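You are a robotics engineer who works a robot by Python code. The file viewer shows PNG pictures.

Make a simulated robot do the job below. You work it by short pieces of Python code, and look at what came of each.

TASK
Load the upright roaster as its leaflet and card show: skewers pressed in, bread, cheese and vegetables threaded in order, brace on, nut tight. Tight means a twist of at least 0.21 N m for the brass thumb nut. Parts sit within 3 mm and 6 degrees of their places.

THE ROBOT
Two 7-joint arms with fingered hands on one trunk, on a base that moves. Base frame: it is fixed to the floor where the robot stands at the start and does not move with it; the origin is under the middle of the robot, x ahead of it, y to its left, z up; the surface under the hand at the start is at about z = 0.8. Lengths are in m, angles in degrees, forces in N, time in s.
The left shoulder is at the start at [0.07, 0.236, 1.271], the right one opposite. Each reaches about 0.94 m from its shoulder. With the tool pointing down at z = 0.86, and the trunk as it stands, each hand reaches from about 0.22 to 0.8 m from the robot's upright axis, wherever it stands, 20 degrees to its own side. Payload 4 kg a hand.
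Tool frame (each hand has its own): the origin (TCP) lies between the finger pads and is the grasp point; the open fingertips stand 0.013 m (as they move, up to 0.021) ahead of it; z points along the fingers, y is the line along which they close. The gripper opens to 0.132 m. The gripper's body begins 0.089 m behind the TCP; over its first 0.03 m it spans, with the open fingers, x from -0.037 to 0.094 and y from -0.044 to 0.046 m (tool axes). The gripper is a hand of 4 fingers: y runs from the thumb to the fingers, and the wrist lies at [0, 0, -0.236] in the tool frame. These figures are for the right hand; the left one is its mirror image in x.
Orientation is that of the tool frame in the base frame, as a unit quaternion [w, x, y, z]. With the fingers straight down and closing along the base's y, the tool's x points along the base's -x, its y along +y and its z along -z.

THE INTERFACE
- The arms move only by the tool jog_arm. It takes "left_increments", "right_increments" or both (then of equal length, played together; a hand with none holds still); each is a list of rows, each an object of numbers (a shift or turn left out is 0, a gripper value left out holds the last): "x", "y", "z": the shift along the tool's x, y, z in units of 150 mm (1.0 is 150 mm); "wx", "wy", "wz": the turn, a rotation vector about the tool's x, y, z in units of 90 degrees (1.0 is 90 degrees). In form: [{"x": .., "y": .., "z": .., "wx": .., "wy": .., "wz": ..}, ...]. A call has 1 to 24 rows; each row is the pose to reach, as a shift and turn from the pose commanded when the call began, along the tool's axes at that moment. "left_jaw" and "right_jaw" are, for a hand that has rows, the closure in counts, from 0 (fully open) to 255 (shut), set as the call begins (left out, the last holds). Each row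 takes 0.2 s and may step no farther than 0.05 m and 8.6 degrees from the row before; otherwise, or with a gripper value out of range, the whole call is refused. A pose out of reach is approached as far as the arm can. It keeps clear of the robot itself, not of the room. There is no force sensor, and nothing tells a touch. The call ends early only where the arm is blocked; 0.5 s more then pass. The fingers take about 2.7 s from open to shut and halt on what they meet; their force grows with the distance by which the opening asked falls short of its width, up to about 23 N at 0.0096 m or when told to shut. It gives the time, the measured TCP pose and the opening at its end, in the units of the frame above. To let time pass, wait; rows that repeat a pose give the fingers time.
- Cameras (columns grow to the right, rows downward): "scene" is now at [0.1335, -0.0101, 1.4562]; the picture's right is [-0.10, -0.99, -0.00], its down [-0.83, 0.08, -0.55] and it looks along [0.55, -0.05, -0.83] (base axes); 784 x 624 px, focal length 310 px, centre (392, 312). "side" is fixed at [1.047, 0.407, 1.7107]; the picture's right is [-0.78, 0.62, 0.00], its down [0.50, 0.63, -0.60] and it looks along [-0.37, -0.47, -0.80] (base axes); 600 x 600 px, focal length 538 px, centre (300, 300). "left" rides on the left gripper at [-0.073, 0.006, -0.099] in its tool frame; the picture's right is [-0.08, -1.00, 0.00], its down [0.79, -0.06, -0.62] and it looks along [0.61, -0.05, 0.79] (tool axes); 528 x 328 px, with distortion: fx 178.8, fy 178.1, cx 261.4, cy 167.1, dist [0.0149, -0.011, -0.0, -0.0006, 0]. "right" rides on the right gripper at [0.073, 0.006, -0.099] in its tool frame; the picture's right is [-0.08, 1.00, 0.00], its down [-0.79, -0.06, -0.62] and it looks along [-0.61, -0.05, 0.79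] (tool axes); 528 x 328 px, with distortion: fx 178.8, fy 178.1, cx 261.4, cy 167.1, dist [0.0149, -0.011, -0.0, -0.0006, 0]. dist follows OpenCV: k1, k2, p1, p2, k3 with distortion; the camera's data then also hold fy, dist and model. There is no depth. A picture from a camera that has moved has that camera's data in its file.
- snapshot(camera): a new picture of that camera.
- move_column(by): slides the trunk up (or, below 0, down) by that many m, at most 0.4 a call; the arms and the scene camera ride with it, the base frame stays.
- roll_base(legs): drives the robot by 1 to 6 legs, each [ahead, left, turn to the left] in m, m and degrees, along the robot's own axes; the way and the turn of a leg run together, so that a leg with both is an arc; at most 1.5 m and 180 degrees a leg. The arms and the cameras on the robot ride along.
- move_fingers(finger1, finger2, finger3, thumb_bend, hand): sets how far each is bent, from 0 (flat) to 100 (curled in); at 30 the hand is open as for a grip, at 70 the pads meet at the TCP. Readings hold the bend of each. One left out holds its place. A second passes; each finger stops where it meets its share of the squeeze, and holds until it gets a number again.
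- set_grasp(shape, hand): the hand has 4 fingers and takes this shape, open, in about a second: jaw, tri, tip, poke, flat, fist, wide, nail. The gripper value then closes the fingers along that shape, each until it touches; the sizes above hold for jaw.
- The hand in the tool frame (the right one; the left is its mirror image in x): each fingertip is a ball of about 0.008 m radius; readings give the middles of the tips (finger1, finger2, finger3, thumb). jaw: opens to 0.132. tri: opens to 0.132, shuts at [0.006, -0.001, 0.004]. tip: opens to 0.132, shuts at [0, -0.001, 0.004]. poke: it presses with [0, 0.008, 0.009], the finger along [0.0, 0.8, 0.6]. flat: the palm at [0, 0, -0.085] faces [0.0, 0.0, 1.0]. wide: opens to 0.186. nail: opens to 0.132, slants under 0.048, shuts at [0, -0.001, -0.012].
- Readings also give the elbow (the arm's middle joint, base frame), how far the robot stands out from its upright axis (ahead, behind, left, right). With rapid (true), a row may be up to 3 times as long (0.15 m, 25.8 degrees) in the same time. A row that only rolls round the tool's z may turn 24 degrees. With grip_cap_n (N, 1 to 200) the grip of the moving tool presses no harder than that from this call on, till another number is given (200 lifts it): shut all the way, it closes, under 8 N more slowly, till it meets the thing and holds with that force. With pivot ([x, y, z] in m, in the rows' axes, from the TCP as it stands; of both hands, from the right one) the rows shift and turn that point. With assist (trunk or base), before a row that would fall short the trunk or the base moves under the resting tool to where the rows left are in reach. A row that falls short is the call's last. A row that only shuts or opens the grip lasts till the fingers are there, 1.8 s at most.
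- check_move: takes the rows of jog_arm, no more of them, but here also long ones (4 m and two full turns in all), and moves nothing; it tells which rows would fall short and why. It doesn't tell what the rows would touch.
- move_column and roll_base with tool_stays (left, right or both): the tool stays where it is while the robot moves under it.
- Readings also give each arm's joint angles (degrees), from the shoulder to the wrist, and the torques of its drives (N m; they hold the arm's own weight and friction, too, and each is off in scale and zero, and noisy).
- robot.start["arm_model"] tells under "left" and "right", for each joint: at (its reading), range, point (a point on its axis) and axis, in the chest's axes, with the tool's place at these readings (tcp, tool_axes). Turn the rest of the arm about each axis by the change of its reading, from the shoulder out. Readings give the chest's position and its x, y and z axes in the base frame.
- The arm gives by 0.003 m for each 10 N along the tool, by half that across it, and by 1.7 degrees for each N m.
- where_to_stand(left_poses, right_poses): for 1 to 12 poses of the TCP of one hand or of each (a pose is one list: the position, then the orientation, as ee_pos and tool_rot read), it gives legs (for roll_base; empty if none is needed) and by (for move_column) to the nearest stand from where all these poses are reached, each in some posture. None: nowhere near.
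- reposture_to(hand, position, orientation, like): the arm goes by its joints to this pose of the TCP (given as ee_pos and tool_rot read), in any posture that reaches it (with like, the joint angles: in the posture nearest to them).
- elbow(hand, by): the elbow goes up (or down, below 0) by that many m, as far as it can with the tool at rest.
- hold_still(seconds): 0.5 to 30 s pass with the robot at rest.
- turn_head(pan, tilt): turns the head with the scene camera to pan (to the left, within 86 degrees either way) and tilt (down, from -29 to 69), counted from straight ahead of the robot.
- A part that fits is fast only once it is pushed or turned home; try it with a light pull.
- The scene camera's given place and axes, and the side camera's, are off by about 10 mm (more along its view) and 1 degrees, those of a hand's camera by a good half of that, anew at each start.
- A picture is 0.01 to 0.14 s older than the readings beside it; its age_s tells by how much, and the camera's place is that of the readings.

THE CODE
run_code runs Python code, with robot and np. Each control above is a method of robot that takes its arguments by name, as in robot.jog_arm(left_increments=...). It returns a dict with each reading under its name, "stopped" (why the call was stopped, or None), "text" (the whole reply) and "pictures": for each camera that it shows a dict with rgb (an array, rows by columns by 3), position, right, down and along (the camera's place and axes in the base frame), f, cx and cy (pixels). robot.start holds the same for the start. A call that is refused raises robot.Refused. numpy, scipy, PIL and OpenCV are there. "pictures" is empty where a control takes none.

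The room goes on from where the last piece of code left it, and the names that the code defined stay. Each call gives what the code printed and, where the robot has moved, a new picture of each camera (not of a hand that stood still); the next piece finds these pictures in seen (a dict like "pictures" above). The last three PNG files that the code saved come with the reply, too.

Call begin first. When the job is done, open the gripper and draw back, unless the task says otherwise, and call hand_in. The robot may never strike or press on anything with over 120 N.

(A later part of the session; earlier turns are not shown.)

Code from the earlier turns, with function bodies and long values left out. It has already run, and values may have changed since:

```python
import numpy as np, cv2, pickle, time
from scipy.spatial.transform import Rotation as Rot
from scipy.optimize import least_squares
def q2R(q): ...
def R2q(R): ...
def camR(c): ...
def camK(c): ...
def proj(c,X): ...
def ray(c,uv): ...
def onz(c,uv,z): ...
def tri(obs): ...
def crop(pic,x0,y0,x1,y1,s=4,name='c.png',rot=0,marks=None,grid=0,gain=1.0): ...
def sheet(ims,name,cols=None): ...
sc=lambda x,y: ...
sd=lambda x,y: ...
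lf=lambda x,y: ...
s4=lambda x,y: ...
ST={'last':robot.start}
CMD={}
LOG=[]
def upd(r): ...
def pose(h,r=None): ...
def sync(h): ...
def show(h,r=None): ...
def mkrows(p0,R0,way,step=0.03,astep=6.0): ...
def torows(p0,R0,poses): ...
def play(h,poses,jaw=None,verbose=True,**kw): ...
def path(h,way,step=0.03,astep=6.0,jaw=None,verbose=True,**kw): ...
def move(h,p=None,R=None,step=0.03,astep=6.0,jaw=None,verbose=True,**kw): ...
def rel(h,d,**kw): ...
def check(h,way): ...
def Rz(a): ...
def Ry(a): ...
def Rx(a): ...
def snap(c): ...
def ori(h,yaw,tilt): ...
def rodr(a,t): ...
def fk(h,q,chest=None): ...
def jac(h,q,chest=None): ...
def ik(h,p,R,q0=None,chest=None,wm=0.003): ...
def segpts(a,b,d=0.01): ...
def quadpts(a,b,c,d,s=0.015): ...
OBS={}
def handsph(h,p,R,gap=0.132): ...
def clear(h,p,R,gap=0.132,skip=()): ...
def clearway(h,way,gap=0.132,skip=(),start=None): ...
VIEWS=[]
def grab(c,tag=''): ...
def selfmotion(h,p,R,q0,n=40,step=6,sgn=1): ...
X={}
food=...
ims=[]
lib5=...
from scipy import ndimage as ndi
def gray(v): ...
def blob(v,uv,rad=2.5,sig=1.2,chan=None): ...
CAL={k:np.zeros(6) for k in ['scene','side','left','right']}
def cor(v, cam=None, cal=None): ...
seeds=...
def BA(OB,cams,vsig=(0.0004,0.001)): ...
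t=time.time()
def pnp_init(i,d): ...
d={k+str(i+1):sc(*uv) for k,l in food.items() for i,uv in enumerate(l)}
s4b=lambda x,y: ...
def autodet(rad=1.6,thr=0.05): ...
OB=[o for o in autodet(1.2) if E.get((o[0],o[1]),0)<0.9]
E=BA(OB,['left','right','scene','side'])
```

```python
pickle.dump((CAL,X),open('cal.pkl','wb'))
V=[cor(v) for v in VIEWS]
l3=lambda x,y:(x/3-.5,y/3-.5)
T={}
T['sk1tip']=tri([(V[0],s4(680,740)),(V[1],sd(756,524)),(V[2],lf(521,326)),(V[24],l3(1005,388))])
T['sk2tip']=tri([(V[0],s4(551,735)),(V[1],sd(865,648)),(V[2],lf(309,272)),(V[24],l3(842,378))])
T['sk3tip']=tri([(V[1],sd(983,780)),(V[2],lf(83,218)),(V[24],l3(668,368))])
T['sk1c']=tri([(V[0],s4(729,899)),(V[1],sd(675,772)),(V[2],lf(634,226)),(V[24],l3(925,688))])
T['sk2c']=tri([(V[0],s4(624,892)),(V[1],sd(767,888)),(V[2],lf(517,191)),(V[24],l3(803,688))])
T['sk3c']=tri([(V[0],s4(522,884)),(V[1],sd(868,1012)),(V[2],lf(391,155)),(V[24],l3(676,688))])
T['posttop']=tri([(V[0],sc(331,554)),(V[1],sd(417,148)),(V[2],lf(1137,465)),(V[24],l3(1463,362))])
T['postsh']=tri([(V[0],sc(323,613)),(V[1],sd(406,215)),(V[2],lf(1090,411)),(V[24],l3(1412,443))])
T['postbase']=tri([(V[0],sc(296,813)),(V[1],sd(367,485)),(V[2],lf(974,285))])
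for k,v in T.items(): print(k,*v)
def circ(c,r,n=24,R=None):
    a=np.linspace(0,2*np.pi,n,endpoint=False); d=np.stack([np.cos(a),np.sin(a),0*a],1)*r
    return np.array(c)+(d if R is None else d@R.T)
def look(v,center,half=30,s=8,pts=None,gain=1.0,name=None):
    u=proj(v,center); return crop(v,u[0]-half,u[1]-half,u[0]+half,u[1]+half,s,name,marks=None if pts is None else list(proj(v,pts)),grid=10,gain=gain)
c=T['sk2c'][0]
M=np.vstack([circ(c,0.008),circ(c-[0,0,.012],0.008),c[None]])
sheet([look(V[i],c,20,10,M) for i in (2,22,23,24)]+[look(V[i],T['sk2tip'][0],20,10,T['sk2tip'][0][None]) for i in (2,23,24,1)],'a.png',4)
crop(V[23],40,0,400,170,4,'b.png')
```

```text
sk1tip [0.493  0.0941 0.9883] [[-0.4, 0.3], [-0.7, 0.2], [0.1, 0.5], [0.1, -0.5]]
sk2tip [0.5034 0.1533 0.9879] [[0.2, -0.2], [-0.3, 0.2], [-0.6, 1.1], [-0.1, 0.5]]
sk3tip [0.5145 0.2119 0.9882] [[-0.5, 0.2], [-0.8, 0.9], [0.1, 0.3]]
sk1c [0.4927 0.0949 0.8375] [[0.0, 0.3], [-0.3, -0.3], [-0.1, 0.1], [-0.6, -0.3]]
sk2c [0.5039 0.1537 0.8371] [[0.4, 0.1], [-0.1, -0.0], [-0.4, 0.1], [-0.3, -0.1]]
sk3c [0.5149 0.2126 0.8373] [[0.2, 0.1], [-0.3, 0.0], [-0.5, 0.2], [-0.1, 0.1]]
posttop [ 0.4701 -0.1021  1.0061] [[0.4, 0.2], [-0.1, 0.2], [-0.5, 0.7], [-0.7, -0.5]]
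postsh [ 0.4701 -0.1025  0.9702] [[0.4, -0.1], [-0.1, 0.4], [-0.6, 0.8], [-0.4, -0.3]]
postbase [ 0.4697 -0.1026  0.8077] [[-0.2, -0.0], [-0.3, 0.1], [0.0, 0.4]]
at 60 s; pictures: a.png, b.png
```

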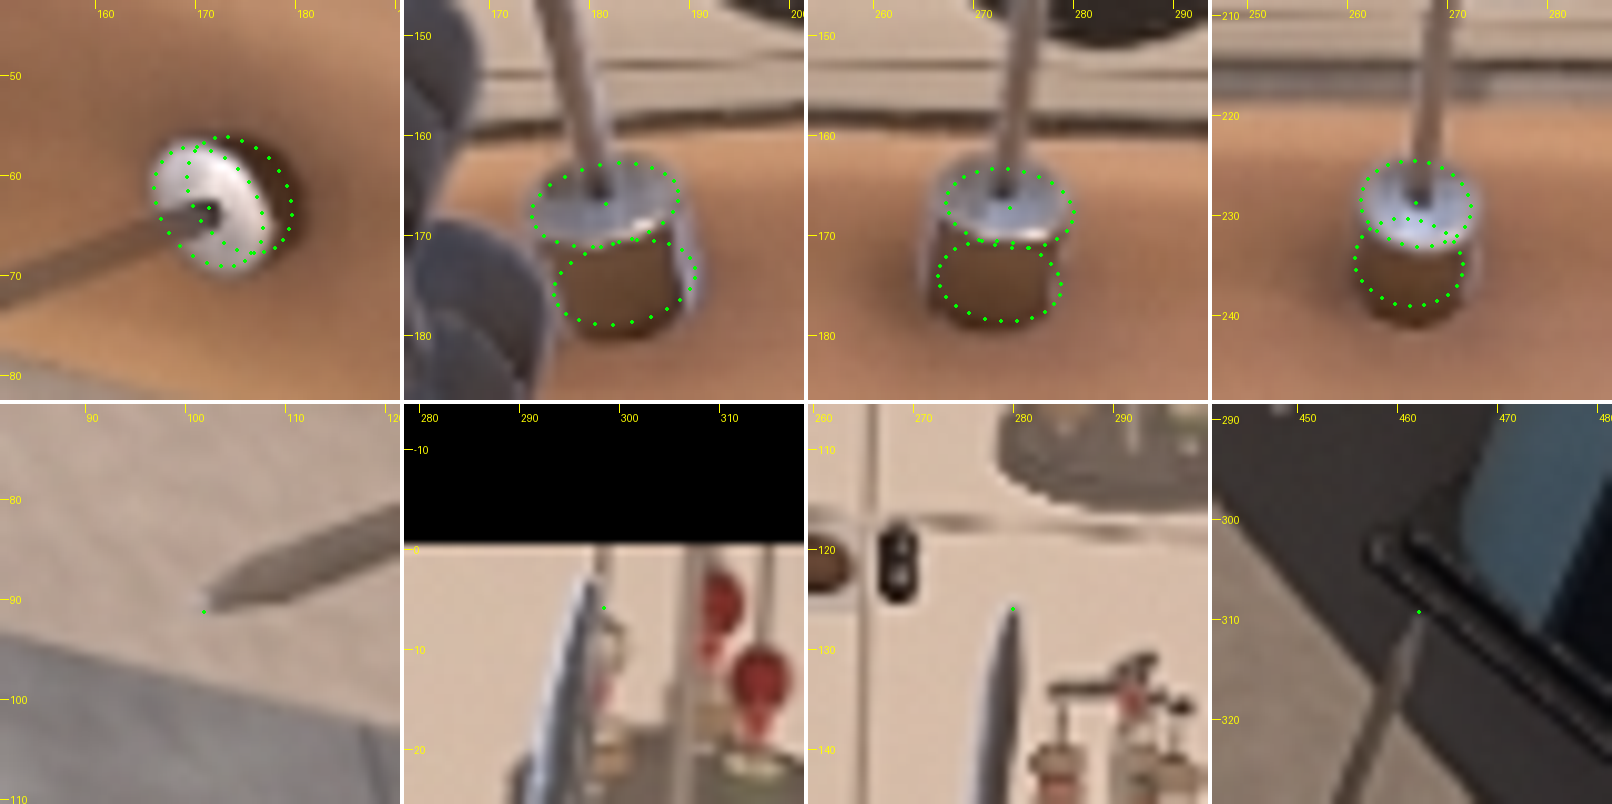

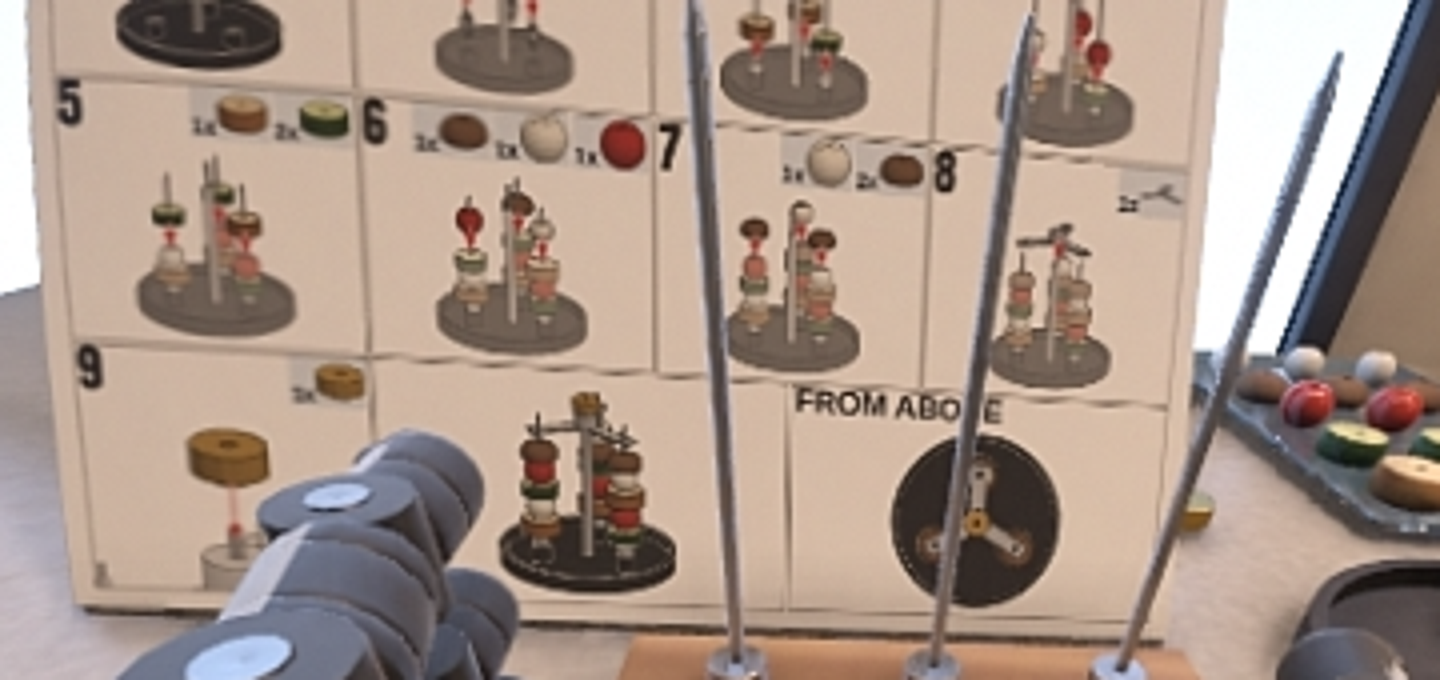

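```python
def grip(h,jaw,n=1,**kw):
    r=upd(robot.jog_arm(**{h+'_increments':[dict(x=0)]*n,h+'_jaw':int(jaw)},**kw)); LOG.append(r['text'])
    if r.get('stopped'): print('STOP',r['stopped'])
    return r
def tips(h): 
    r=ST['last']; print(h,'gap',r[h+'_finger_gap'],'bend',r[h+'_bend'],'tips',(np.array(r[h+'_fingertips'])*1e3).round(1).tolist())
move('left',[0.41,0.10,0.92],ori('left',-25,90))
ims=[]
for j in [128,180,215,240,255]:
    grip('left',j); upd(robot.hold_still(seconds=0.5)); tips('left')
    ims.append(crop(grab('left','fing'),130,40,400,328,2,None))
sheet(ims,'a.png',3)
v=cor(grab('scene','fing')); look(v,CMD['left'][0],50,10,name='b.png')
v=cor(grab('side','fing')); look(v,CMD['left'][0],60,8,name='c.png')
```

```text
left t 61.2 p [0.4058 0.1014 0.9194] err mm [-4.2  1.4 -0.6] deg [ 0.22 -0.13 -0.07] gap 0.1322 q [-44.0, 12.0, -8.8, 128.2, -10.5, 7.5, 90.8] stop None
left gap 0.0662 bend [50.0, 50.0, 50.0, 50.0] tips [[-22.9, 41.1, 5.2], [-0.5, 40.3, 5.3], [23.5, 40.8, 5.7], [0.3, -42.7, 3.8]]
left gap 0.039 bend [58.0, 58.0, 58.0, 58.0] tips [[-22.8, 28.2, 5.2], [0.1, 27.4, 5.0], [22.7, 28.4, 4.5], [-0.5, -28.7, 3.1]]
left gap 0.0215 bend [64.0, 64.0, 64.0, 63.0] tips [[-23.2, 17.9, 4.7], [0.6, 17.9, 4.9], [23.4, 18.1, 4.8], [0.0, -19.9, 3.0]]
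left gap 0.0066 bend [68.0, 68.0, 68.0, 68.0] tips [[-23.0, 11.6, 5.5], [0.7, 12.3, 6.7], [22.6, 11.7, 5.9], [0.6, -13.9, 4.4]]
left gap 0.0 bend [77.0, 68.0, 77.0, 72.0] tips [[-22.6, -6.7, 1.1], [-0.1, 10.4, 7.1], [22.9, -7.3, 0.2], [-0.1, -0.4, 1.1]]
at 74 s; pictures: scene, left, side, a.png, b.png, c.png
```

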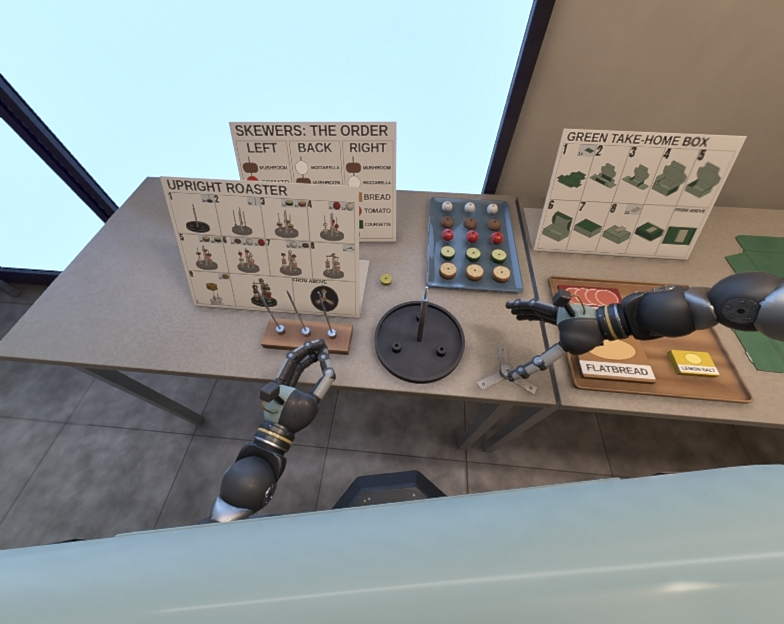

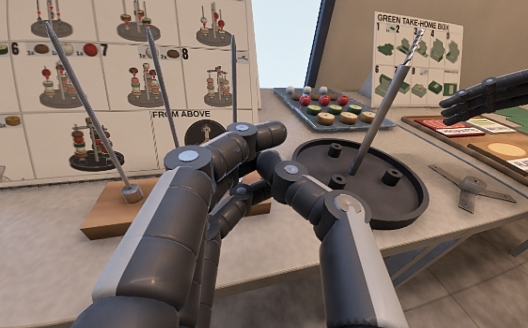

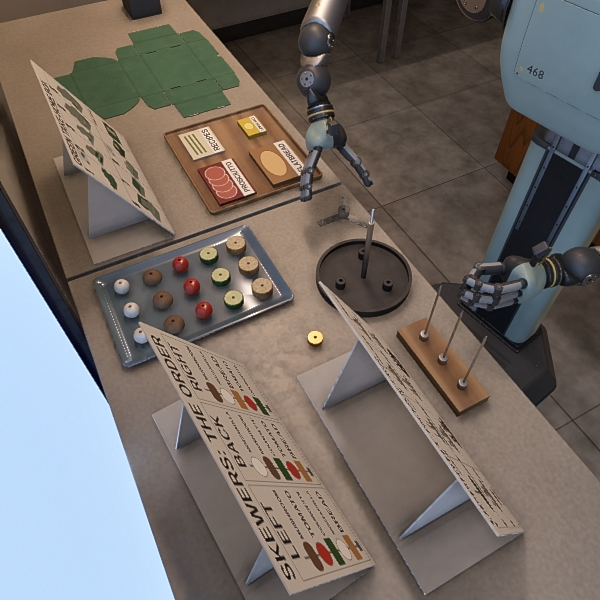

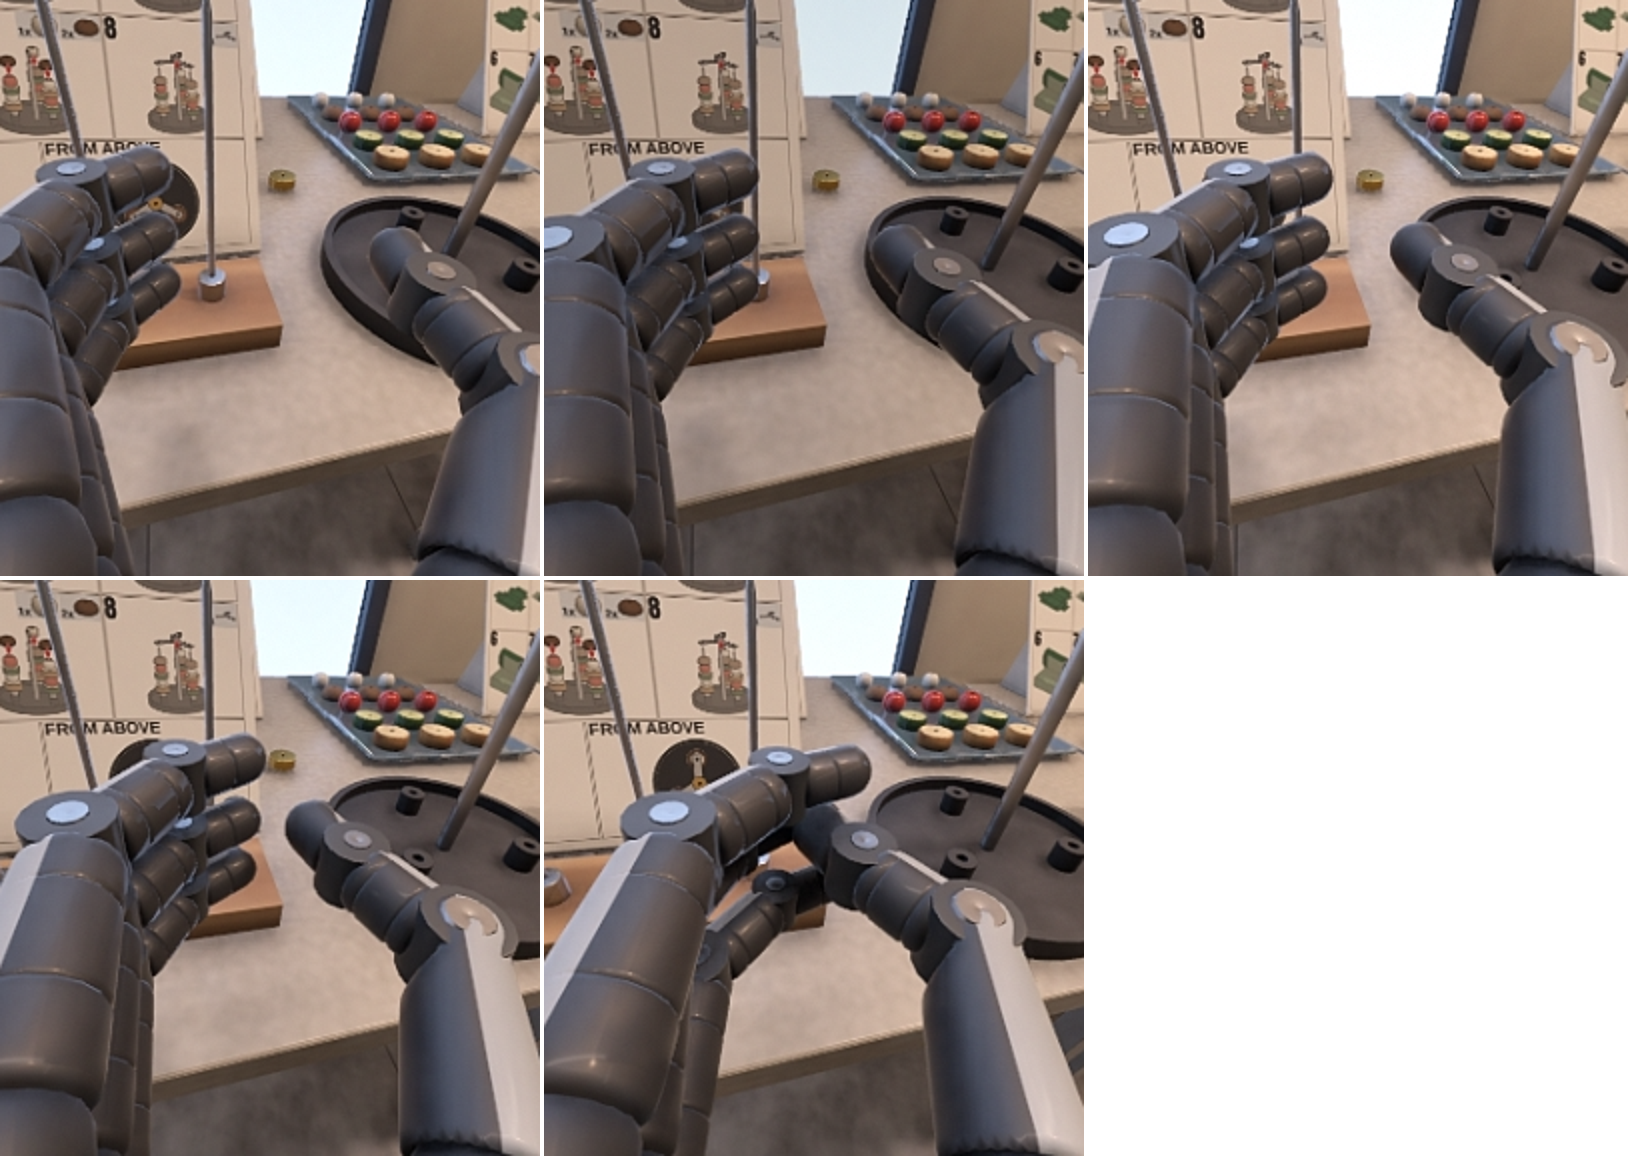

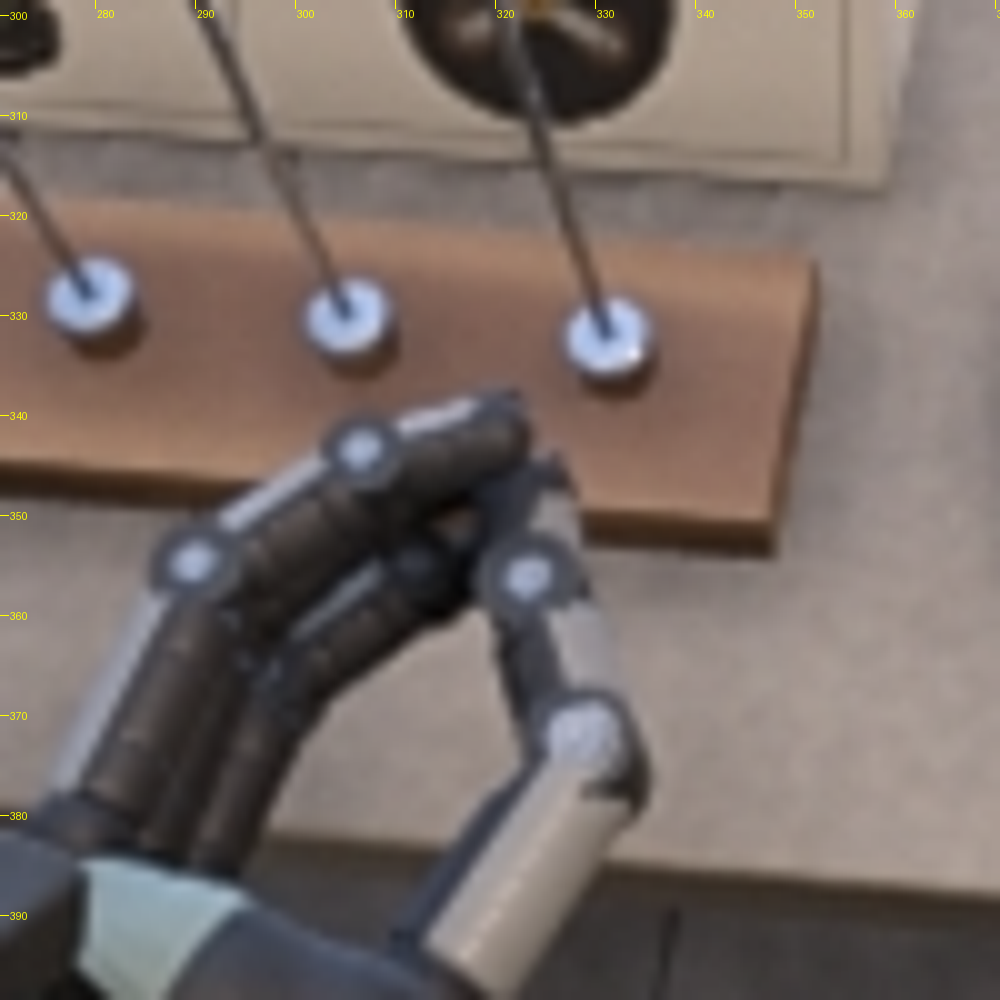

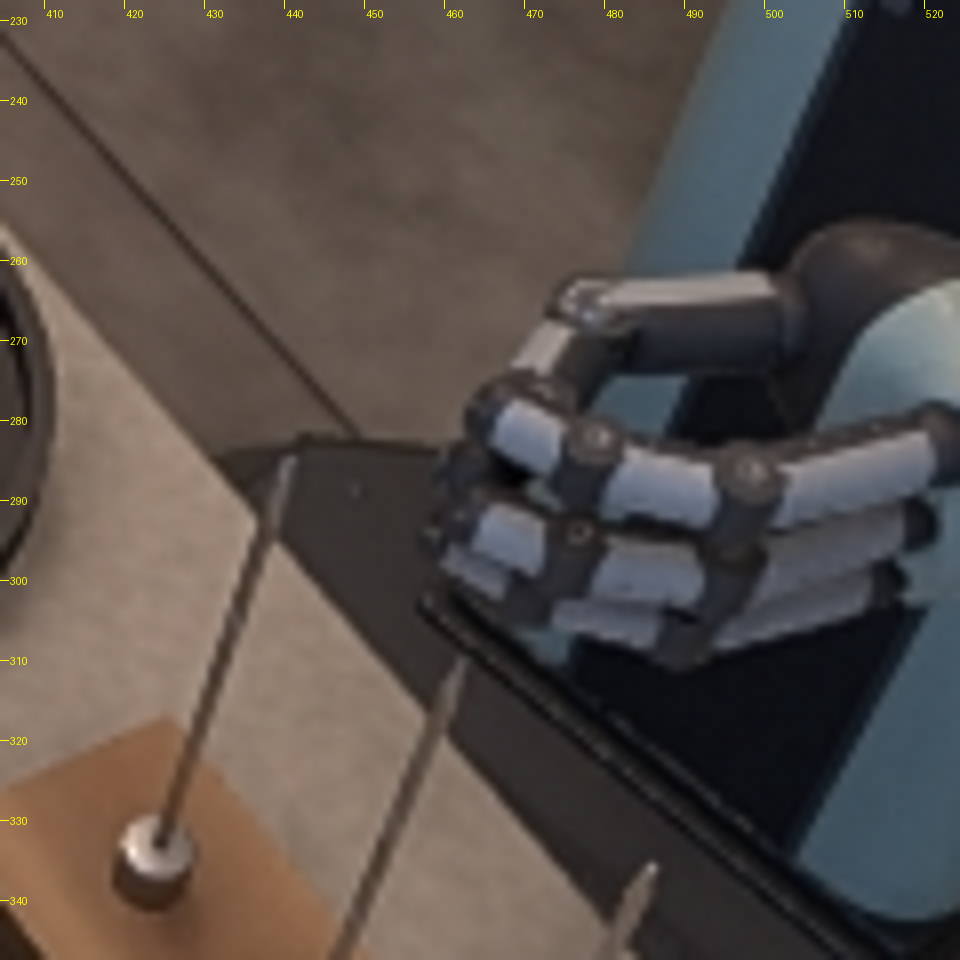

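```python
ZT=0.80
def toolpose(h):
    return pose(h)
def servo(h,p,R,tol=0.0005,atol=0.25,n=5,gain=0.8,verbose=True,mask=(1,1,1)):
    p=np.array(p,float); m=np.array(mask)
    for k in range(n):
        pm,Rm=pose(h); e=(p-pm)*m; w=Rot.from_matrix(R@Rm.T).as_rotvec()
        if np.linalg.norm(e)<tol and np.degrees(np.linalg.norm(w))<atol: break
        move(h,CMD[h][0]+gain*e,Rot.from_rotvec(gain*w).as_matrix()@CMD[h][1],verbose=False)
    pm,Rm=pose(h)
    if verbose: print(h,'servo it',k,'err mm',((pm-p)*1e3).round(1),'deg',np.degrees(Rot.from_matrix(Rm@R.T).as_rotvec()).round(2),'cmd off',((CMD[h][0]-p)*1e3).round(1))
def goto(h,p,R,step=0.03,**kw):
    move(h,p,R,step=step,verbose=False); servo(h,p,R,**kw)
SK={1:np.array([0.4928,0.0947]),2:np.array([0.5038,0.1536]),3:np.array([0.5148,0.2124])}
for i in SK: OBS['sk%d'%i]=(segpts([*SK[i],.8],[*SK[i],.99]),0.003)
OBS['post']=(segpts([.470,-.1023,.8],[.470,-.1023,1.007]),0.007)
OBS['rim']=(circ([.470,-.1023,.817],0.097,60),0.004)
grip('left',197); tips('left')
Rg=ori('left',-10,90); G=np.array([0,-0.001,0.005])
pg=np.array([*SK[1],0.876])-Rg@G
pre=pg-Rg[:,2]*0.045
print(clearway('left',[(pre,Rg),(pg,Rg)],gap=0.03)); print(check('left',[(pre,Rg),(pg,Rg)]))
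wr=[([0.46,-0.24,0.90],ori('right',92,85))]
print(clearway('right',wr)); print(check('right',wr))
path('right',wr)
goto('left',pre,Rg)
```

```text
left gap 0.0304 bend [61.0, 61.0, 61.0, 61.0] tips [[-23.2, 22.6, 5.1], [0.0, 23.0, 4.9], [22.8, 23.0, 4.5], [0.3, -24.4, 4.3]]
{'sk1': 0.01, 'sk2': 0.02, 'table': 0.034, 'sk3': 0.073}
every row is in reach
left fingertips at the last pose, as now bent (base frame): [[0.496, 0.12, 0.899], [0.496, 0.12, 0.876], [0.496, 0.12, 0.853], [0.487, 0.074, 0.876]]
{'table': 0.061, 'rim': 0.065, 'post': 0.127, 'green': 0.238}
every row is in reach
right fingertips at the last pose, as now bent (base frame): [[0.532, -0.229, 0.924], [0.532, -0.231, 0.901], [0.532, -0.233, 0.878], [0.383, -0.237, 0.901]]
right t 79.7 p [ 0.4587 -0.2387  0.9017] err mm [-1.3  1.3  1.7] deg [-0.28  0.19 -0.17] gap 0.1319 q [34.8, 57.6, -53.2, 72.6, -69.0, 63.9, 90.2] stop None
left servo it 4 err mm [-0.1  0.7 -0.4] deg [-0.15  0.09  0.1 ] cmd off [ 1.7 -1.8 -0.9]
at 83 s; pictures: scene, right, left, side
```

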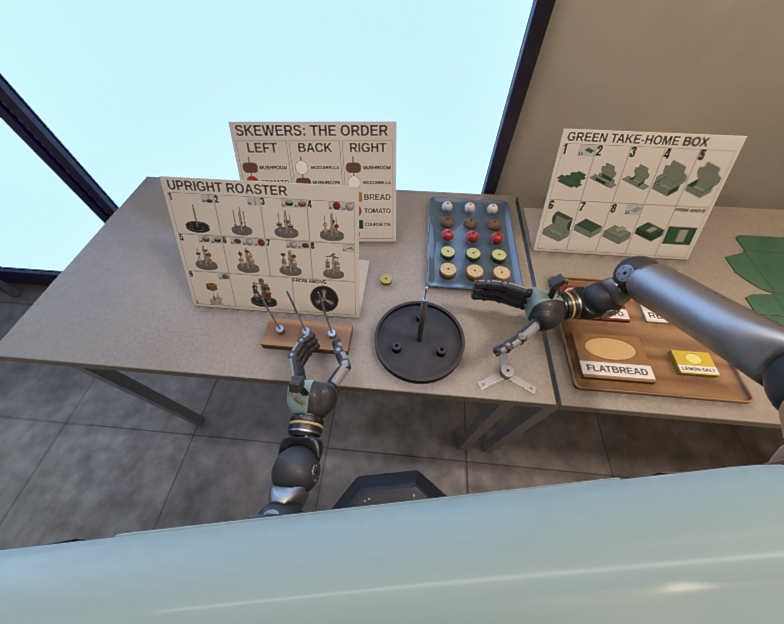

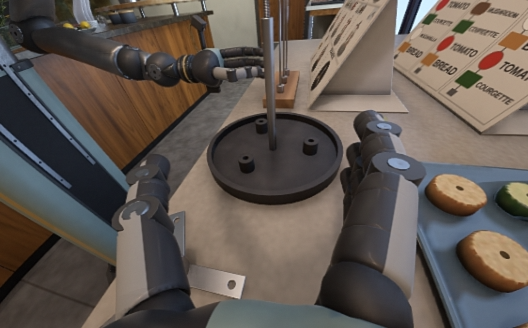

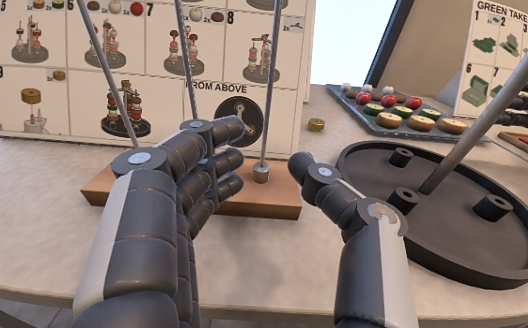

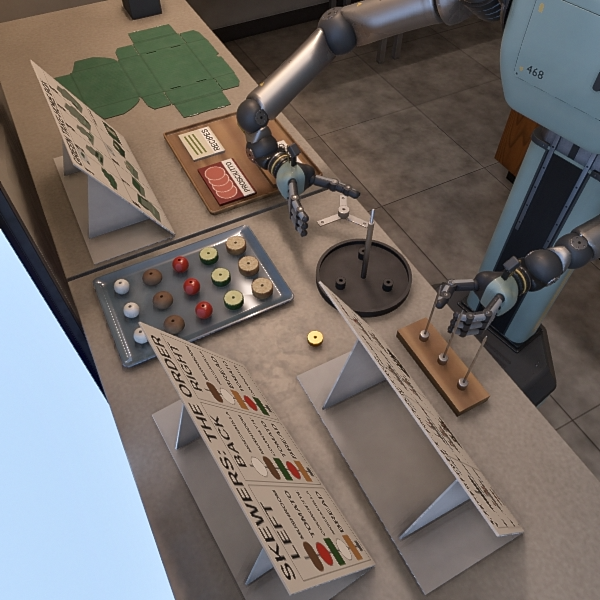

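```python
goto('left',pg,Rg,step=0.012)
def rodpts(c,u=(0,0,1),a=0,b=0.152,n=20): return np.array(c)+np.outer(np.linspace(a,b,n),u)
c1=np.array([*SK[1],0.838])
M=np.vstack([rodpts(c1),circ(c1,0.009)])
vl,vr,vs=cor(grab('left')),cor(grab('right')),cor(grab('side'))
sheet([look(vl,c1+[0,0,.05],65,5,M),look(vr,c1+[0,0,.05],40,8,M),look(vs,c1+[0,0,.05],40,8,M)],'a.png')
```

```text
left servo it 4 err mm [-0.2 -0.4 -0.3] deg [0.42 0.21 0.02] cmd off [ 0.1 -1.1  1. ]
at 87 s; pictures: scene, left, side, a.png
```

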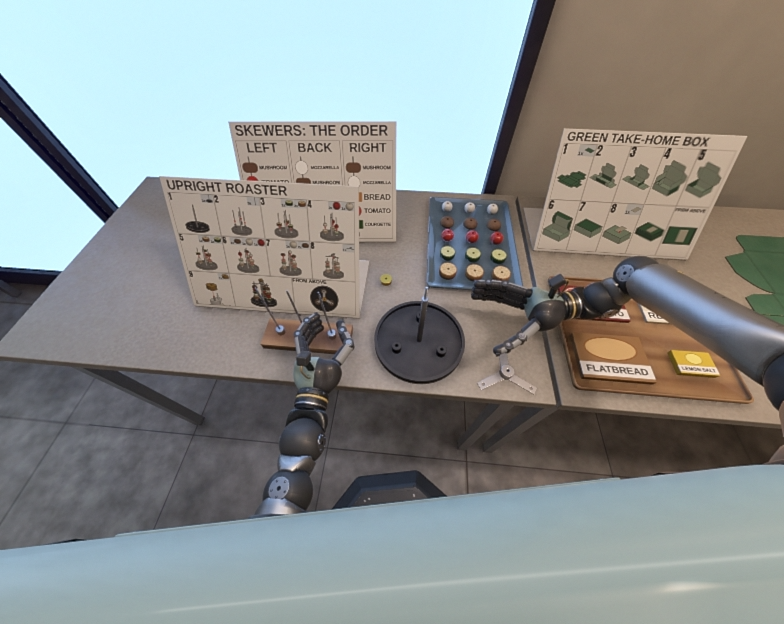

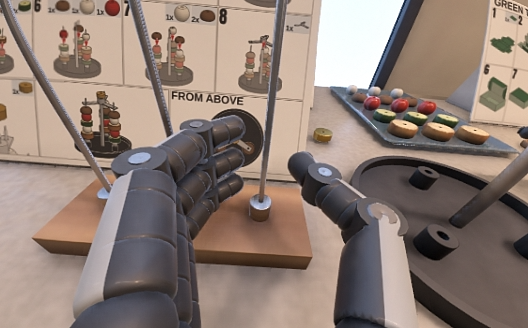

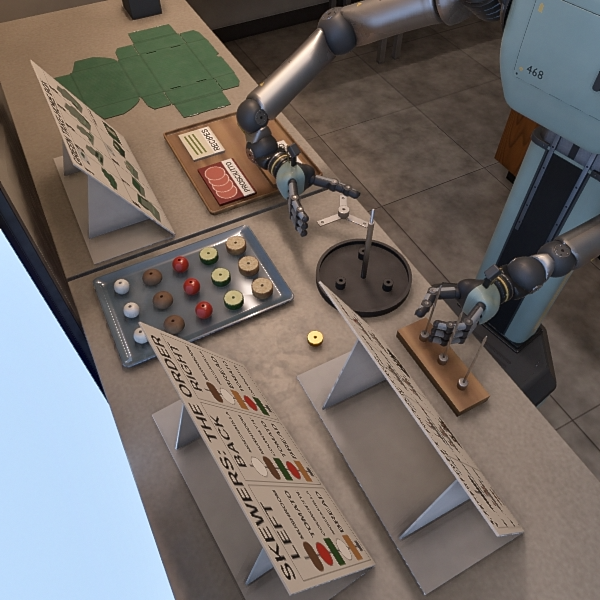

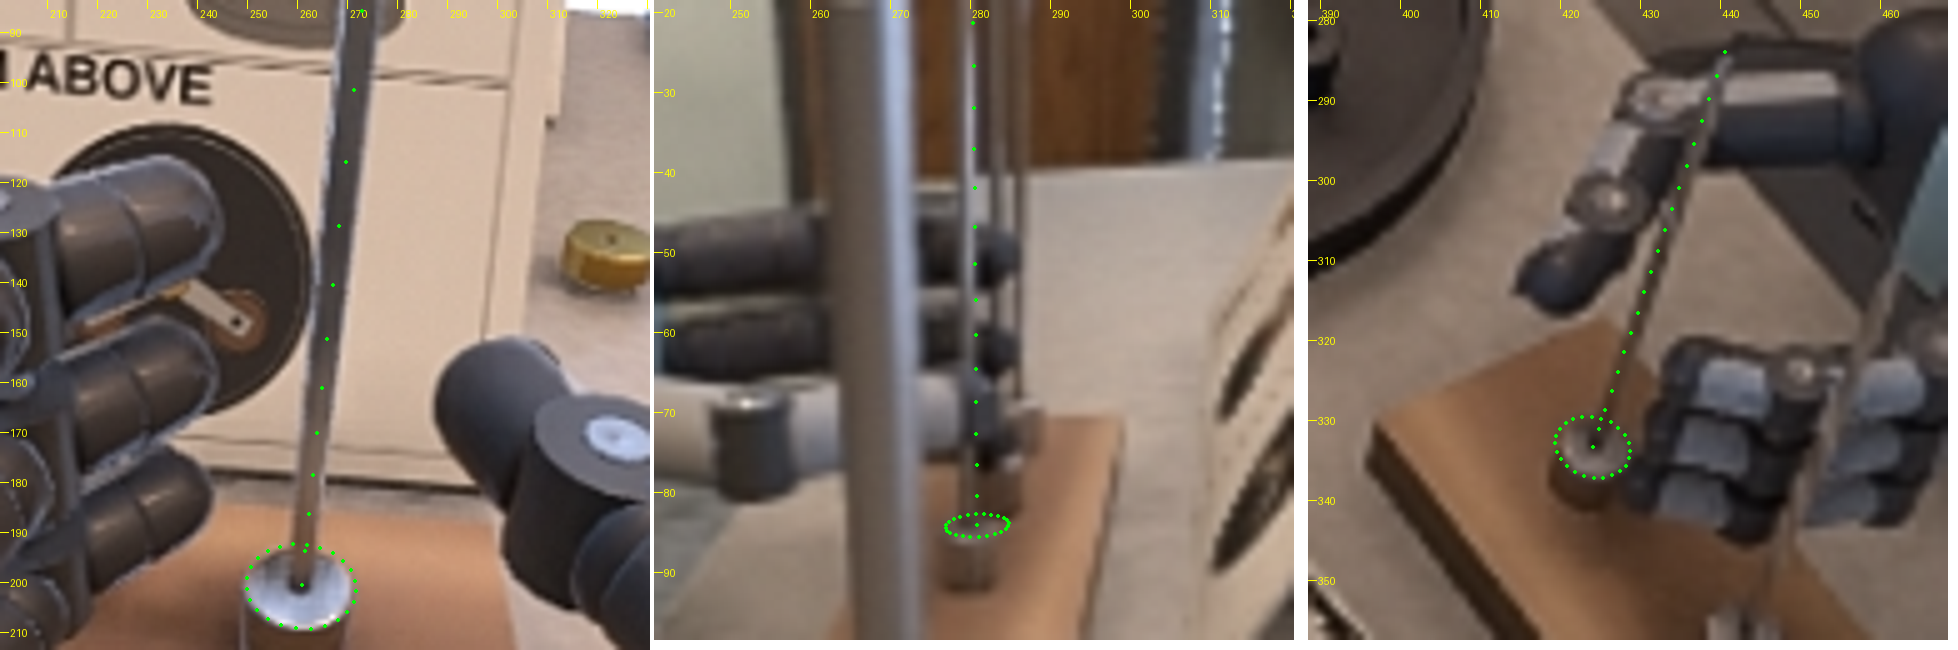

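```python
grip('left',234); tips('left')
grip('left',255,grip_cap_n=7); upd(robot.hold_still(seconds=1.0)); tips('left'); show('left')
vl,vr,vs=cor(grab('left')),cor(grab('right')),cor(grab('side'))
sheet([look(vl,c1+[0,0,.05],65,5,M),look(vr,c1+[0,0,.05],40,8,M),look(vs,c1+[0,0,.05],40,8,M)],'a.png')
```

```text
left gap 0.0114 bend [67.0, 67.0, 67.0, 67.0] tips [[-22.8, 12.9, 5.9], [0.0, 13.2, 4.8], [22.9, 13.4, 4.9], [0.0, -12.2, 3.4]]
left gap 0.0021 bend [70.0, 70.0, 70.0, 69.0] tips [[-23.0, 7.4, 4.3], [0.8, 7.3, 4.7], [23.4, 6.7, 5.6], [0.5, -10.5, 3.1]]
left t 91.0 p [0.4879 0.0966 0.8759] err mm [-0.3  1.2 -1.1] deg [0.21 0.16 0.22] gap 0.0021 q [-32.5, -3.1, -13.0, 114.1, -0.5, 7.1, 80.2] stop None
at 91 s; pictures: scene, left, side, a.png
```

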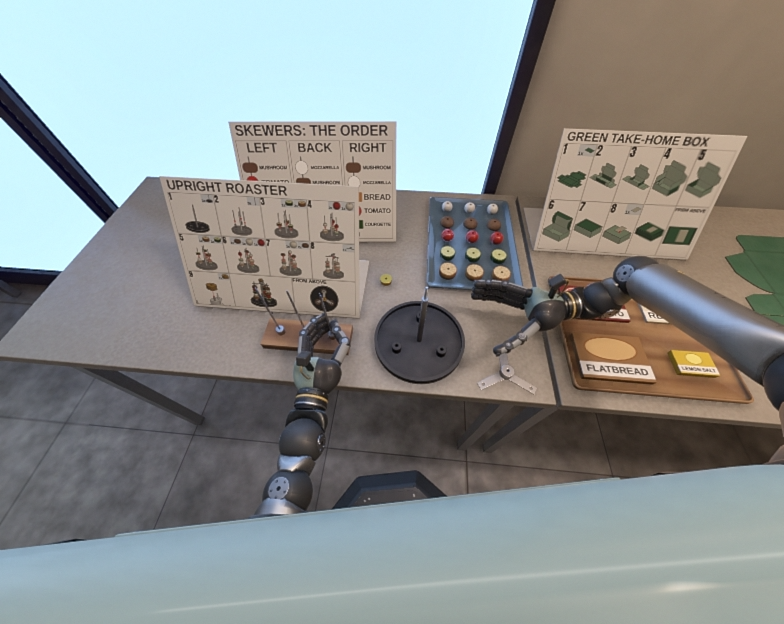

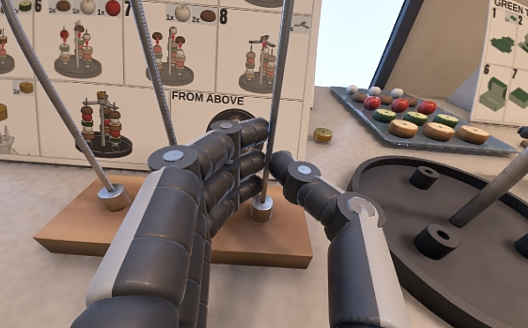

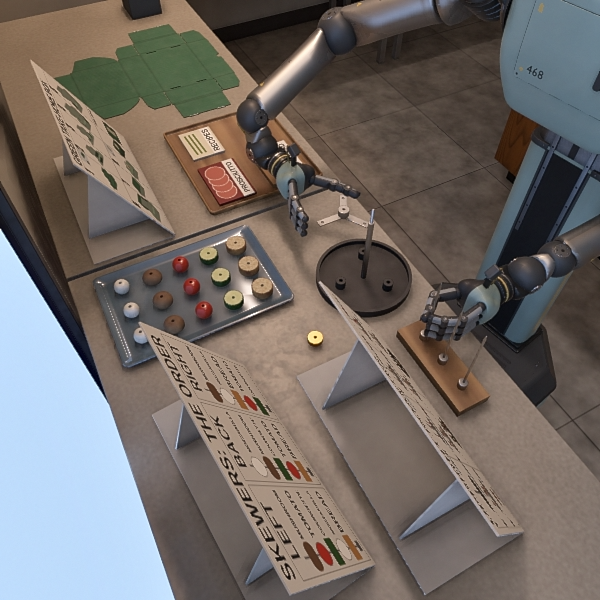

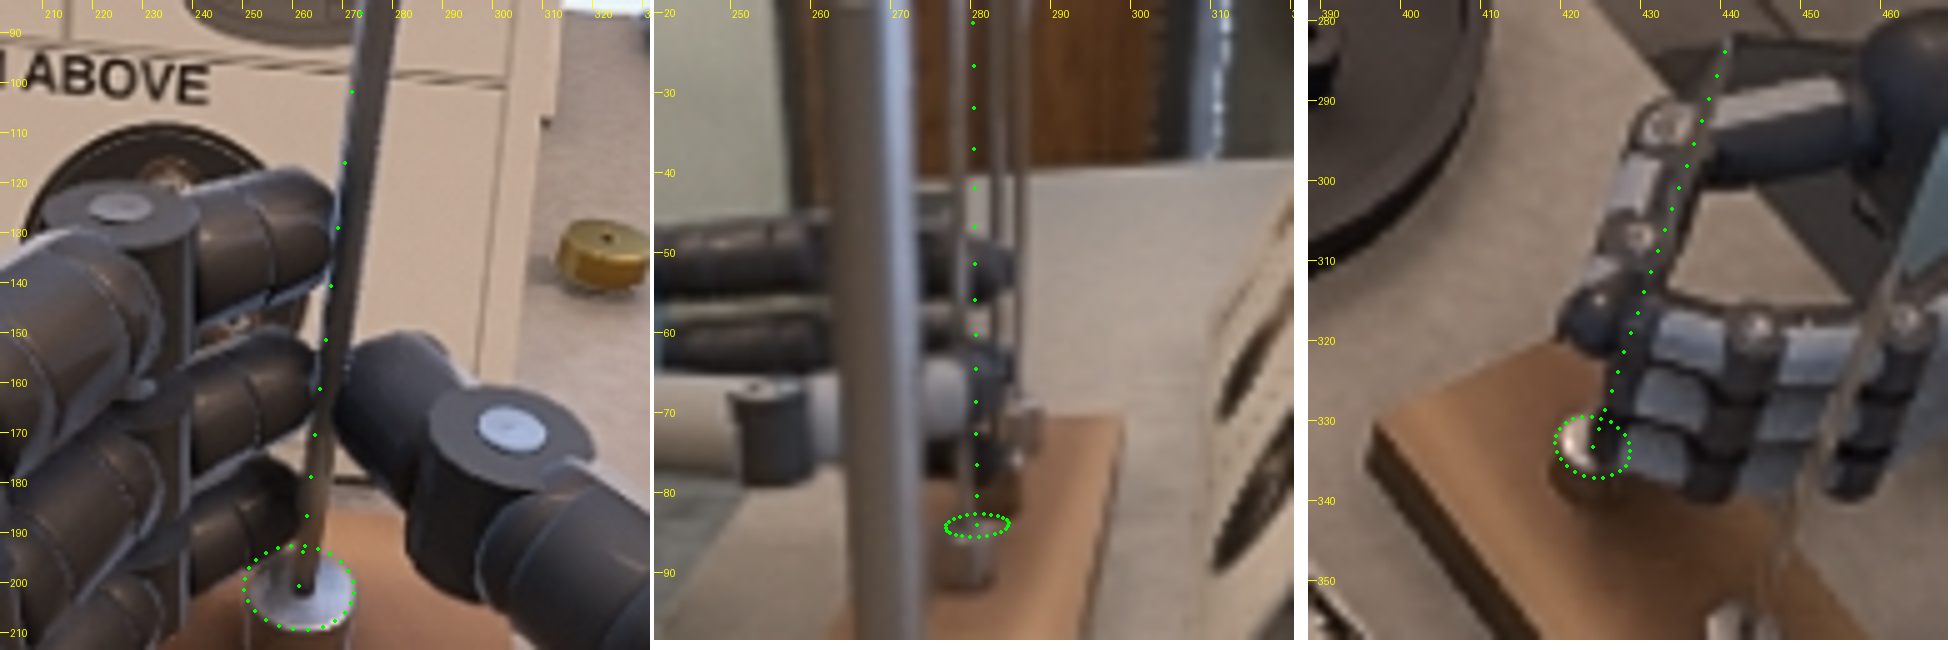

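```python
grip('left',255,grip_cap_n=10); tips('left')
rel('left',[0,0,0.012],step=0.003); tips('left')
vl,vr,vs=cor(grab('left')),cor(grab('right')),cor(grab('side'))
sheet([look(vl,c1+[0,0,.02],65,5,M),look(vr,c1+[0,0,.02],40,8,M),look(vs,c1+[0,0,.02],40,8,M)],'a.png')
```

```text
left gap 0.002 bend [71.0, 70.0, 70.0, 69.0] tips [[-23.0, 7.4, 4.3], [0.8, 7.3, 4.7], [23.4, 6.7, 5.6], [0.5, -10.5, 3.1]]
left t 92.7 p [0.489  0.096  0.8888] err mm [ 0.8  0.6 -0.2] deg [0.21 0.16 0.38] gap 0.0019 q [-32.9, -3.3, -13.4, 116.2, -0.3, 5.4, 79.8] stop None
left gap 0.0019 bend [71.0, 70.0, 70.0, 69.0] tips [[-23.0, 7.4, 4.3], [0.8, 7.3, 4.7], [23.4, 6.7, 5.6], [0.5, -10.5, 3.1]]
at 93 s; pictures: scene, left, side, a.png
```

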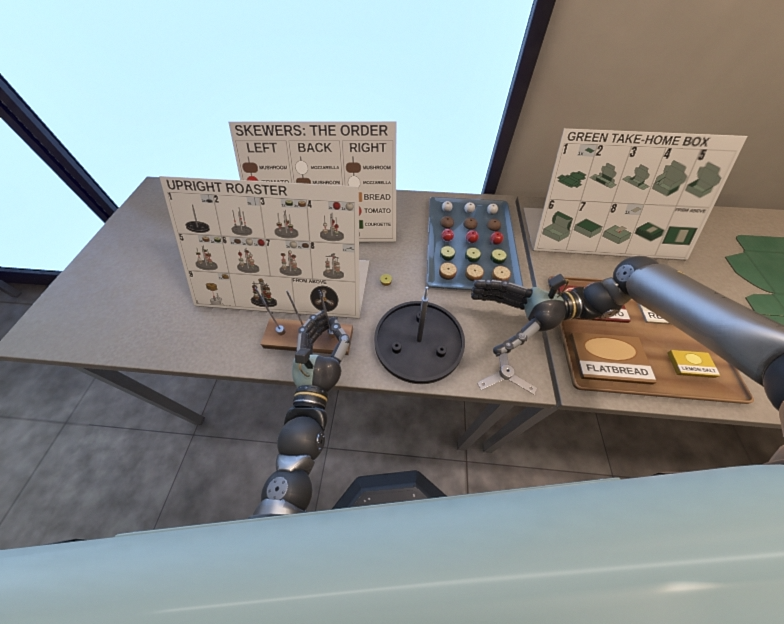

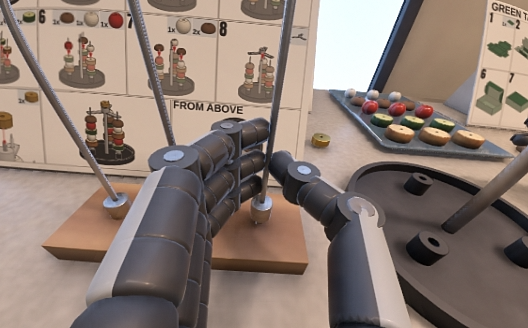

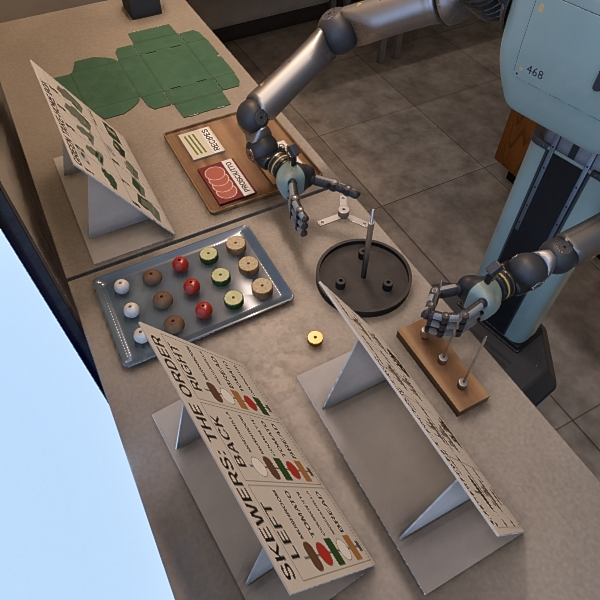

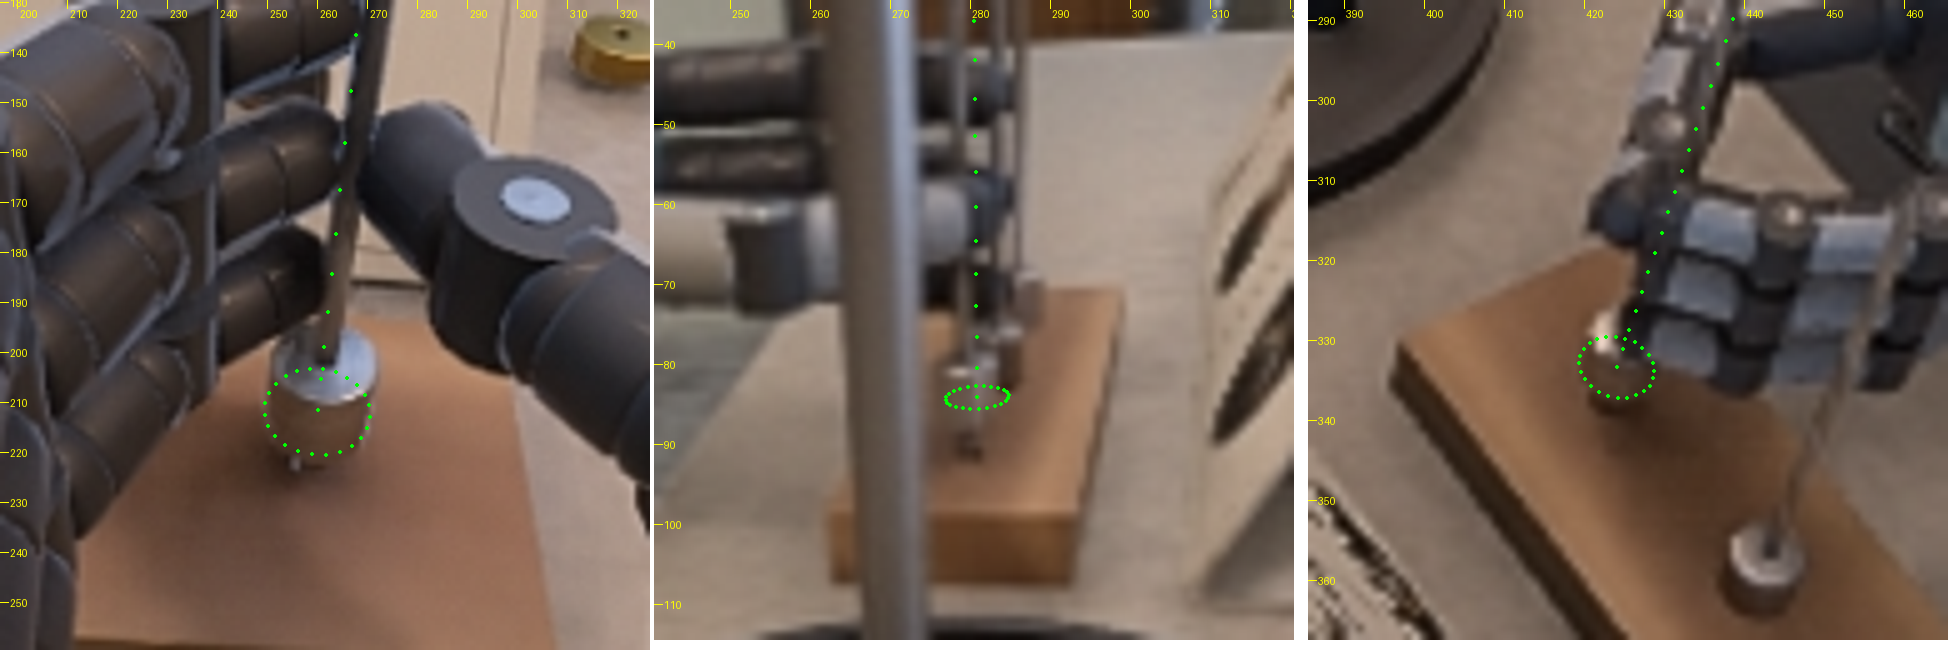

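```python
rel('left',[0,0,0.04],step=0.008); tips('left')
del OBS['sk1']
Ri=ori('left',-35,90)
pR=np.array([*X['sockR'][:2],0.92])-Ri@G
way=[([0.44,0.07,0.93],ori('left',-15,90)),([0.395,-0.05,0.93],Ri),(pR-Ri[:,2]*0.03,Ri),(pR,Ri)]
print(clearway('left',way,gap=0.005)); print(clear('left',pR-[0,0,0.04],Ri,0.03)); t=check('left',way+[(pR-[0,0,0.045],Ri)]); print(t)
def handgap(pl,Rl,gl,pr,Rr,gr):
    a,ra=handsph('left',np.array(pl),Rl,gl); b,rb=handsph('right',np.array(pr),Rr,gr)
    return round(float((np.linalg.norm(a[:,None]-b[None],axis=2)-ra[:,None]-rb[None]).min()),3)
print(handgap(pR,Ri,0.03,*CMD['right'],0.132))
```

```text
left t 94.1 p [0.4875 0.0955 0.9298] err mm [-0.7  0.1  0.8] deg [0.21 0.16 0.38] gap 0.0019 q [-34.3, -3.8, -14.4, 123.3, 0.0, -0.6, 78.6] stop None
left gap 0.0019 bend [71.0, 70.0, 70.0, 69.0] tips [[-23.0, 7.4, 4.3], [0.8, 7.3, 4.7], [23.4, 6.7, 5.6], [0.5, -10.5, 3.1]]
{'post': 0.026, 'sk2': 0.041, 'rim': 0.06, 'table': 0.078}
{'post': np.float64(0.016620445451357352), 'sk2': np.float64(0.235761490605404), 'sk3': np.float64(0.29022812161953215), 'leaf': np.float64(0.1798212637346093), 'card': np.float64(0.3704179774976585), 'green': np.float64(0.45596033544687836), 'rim': np.float64(0.02310173602534545), 'table': np.float64(0.03799999999999992)}
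every row is in reach
left fingertips at the last pose, as now bent (base frame): [[0.436, -0.138, 0.898], [0.436, -0.138, 0.875], [0.436, -0.138, 0.852], [0.425, -0.151, 0.875]]
0.062
at 94 s; pictures: scene, left, side
```

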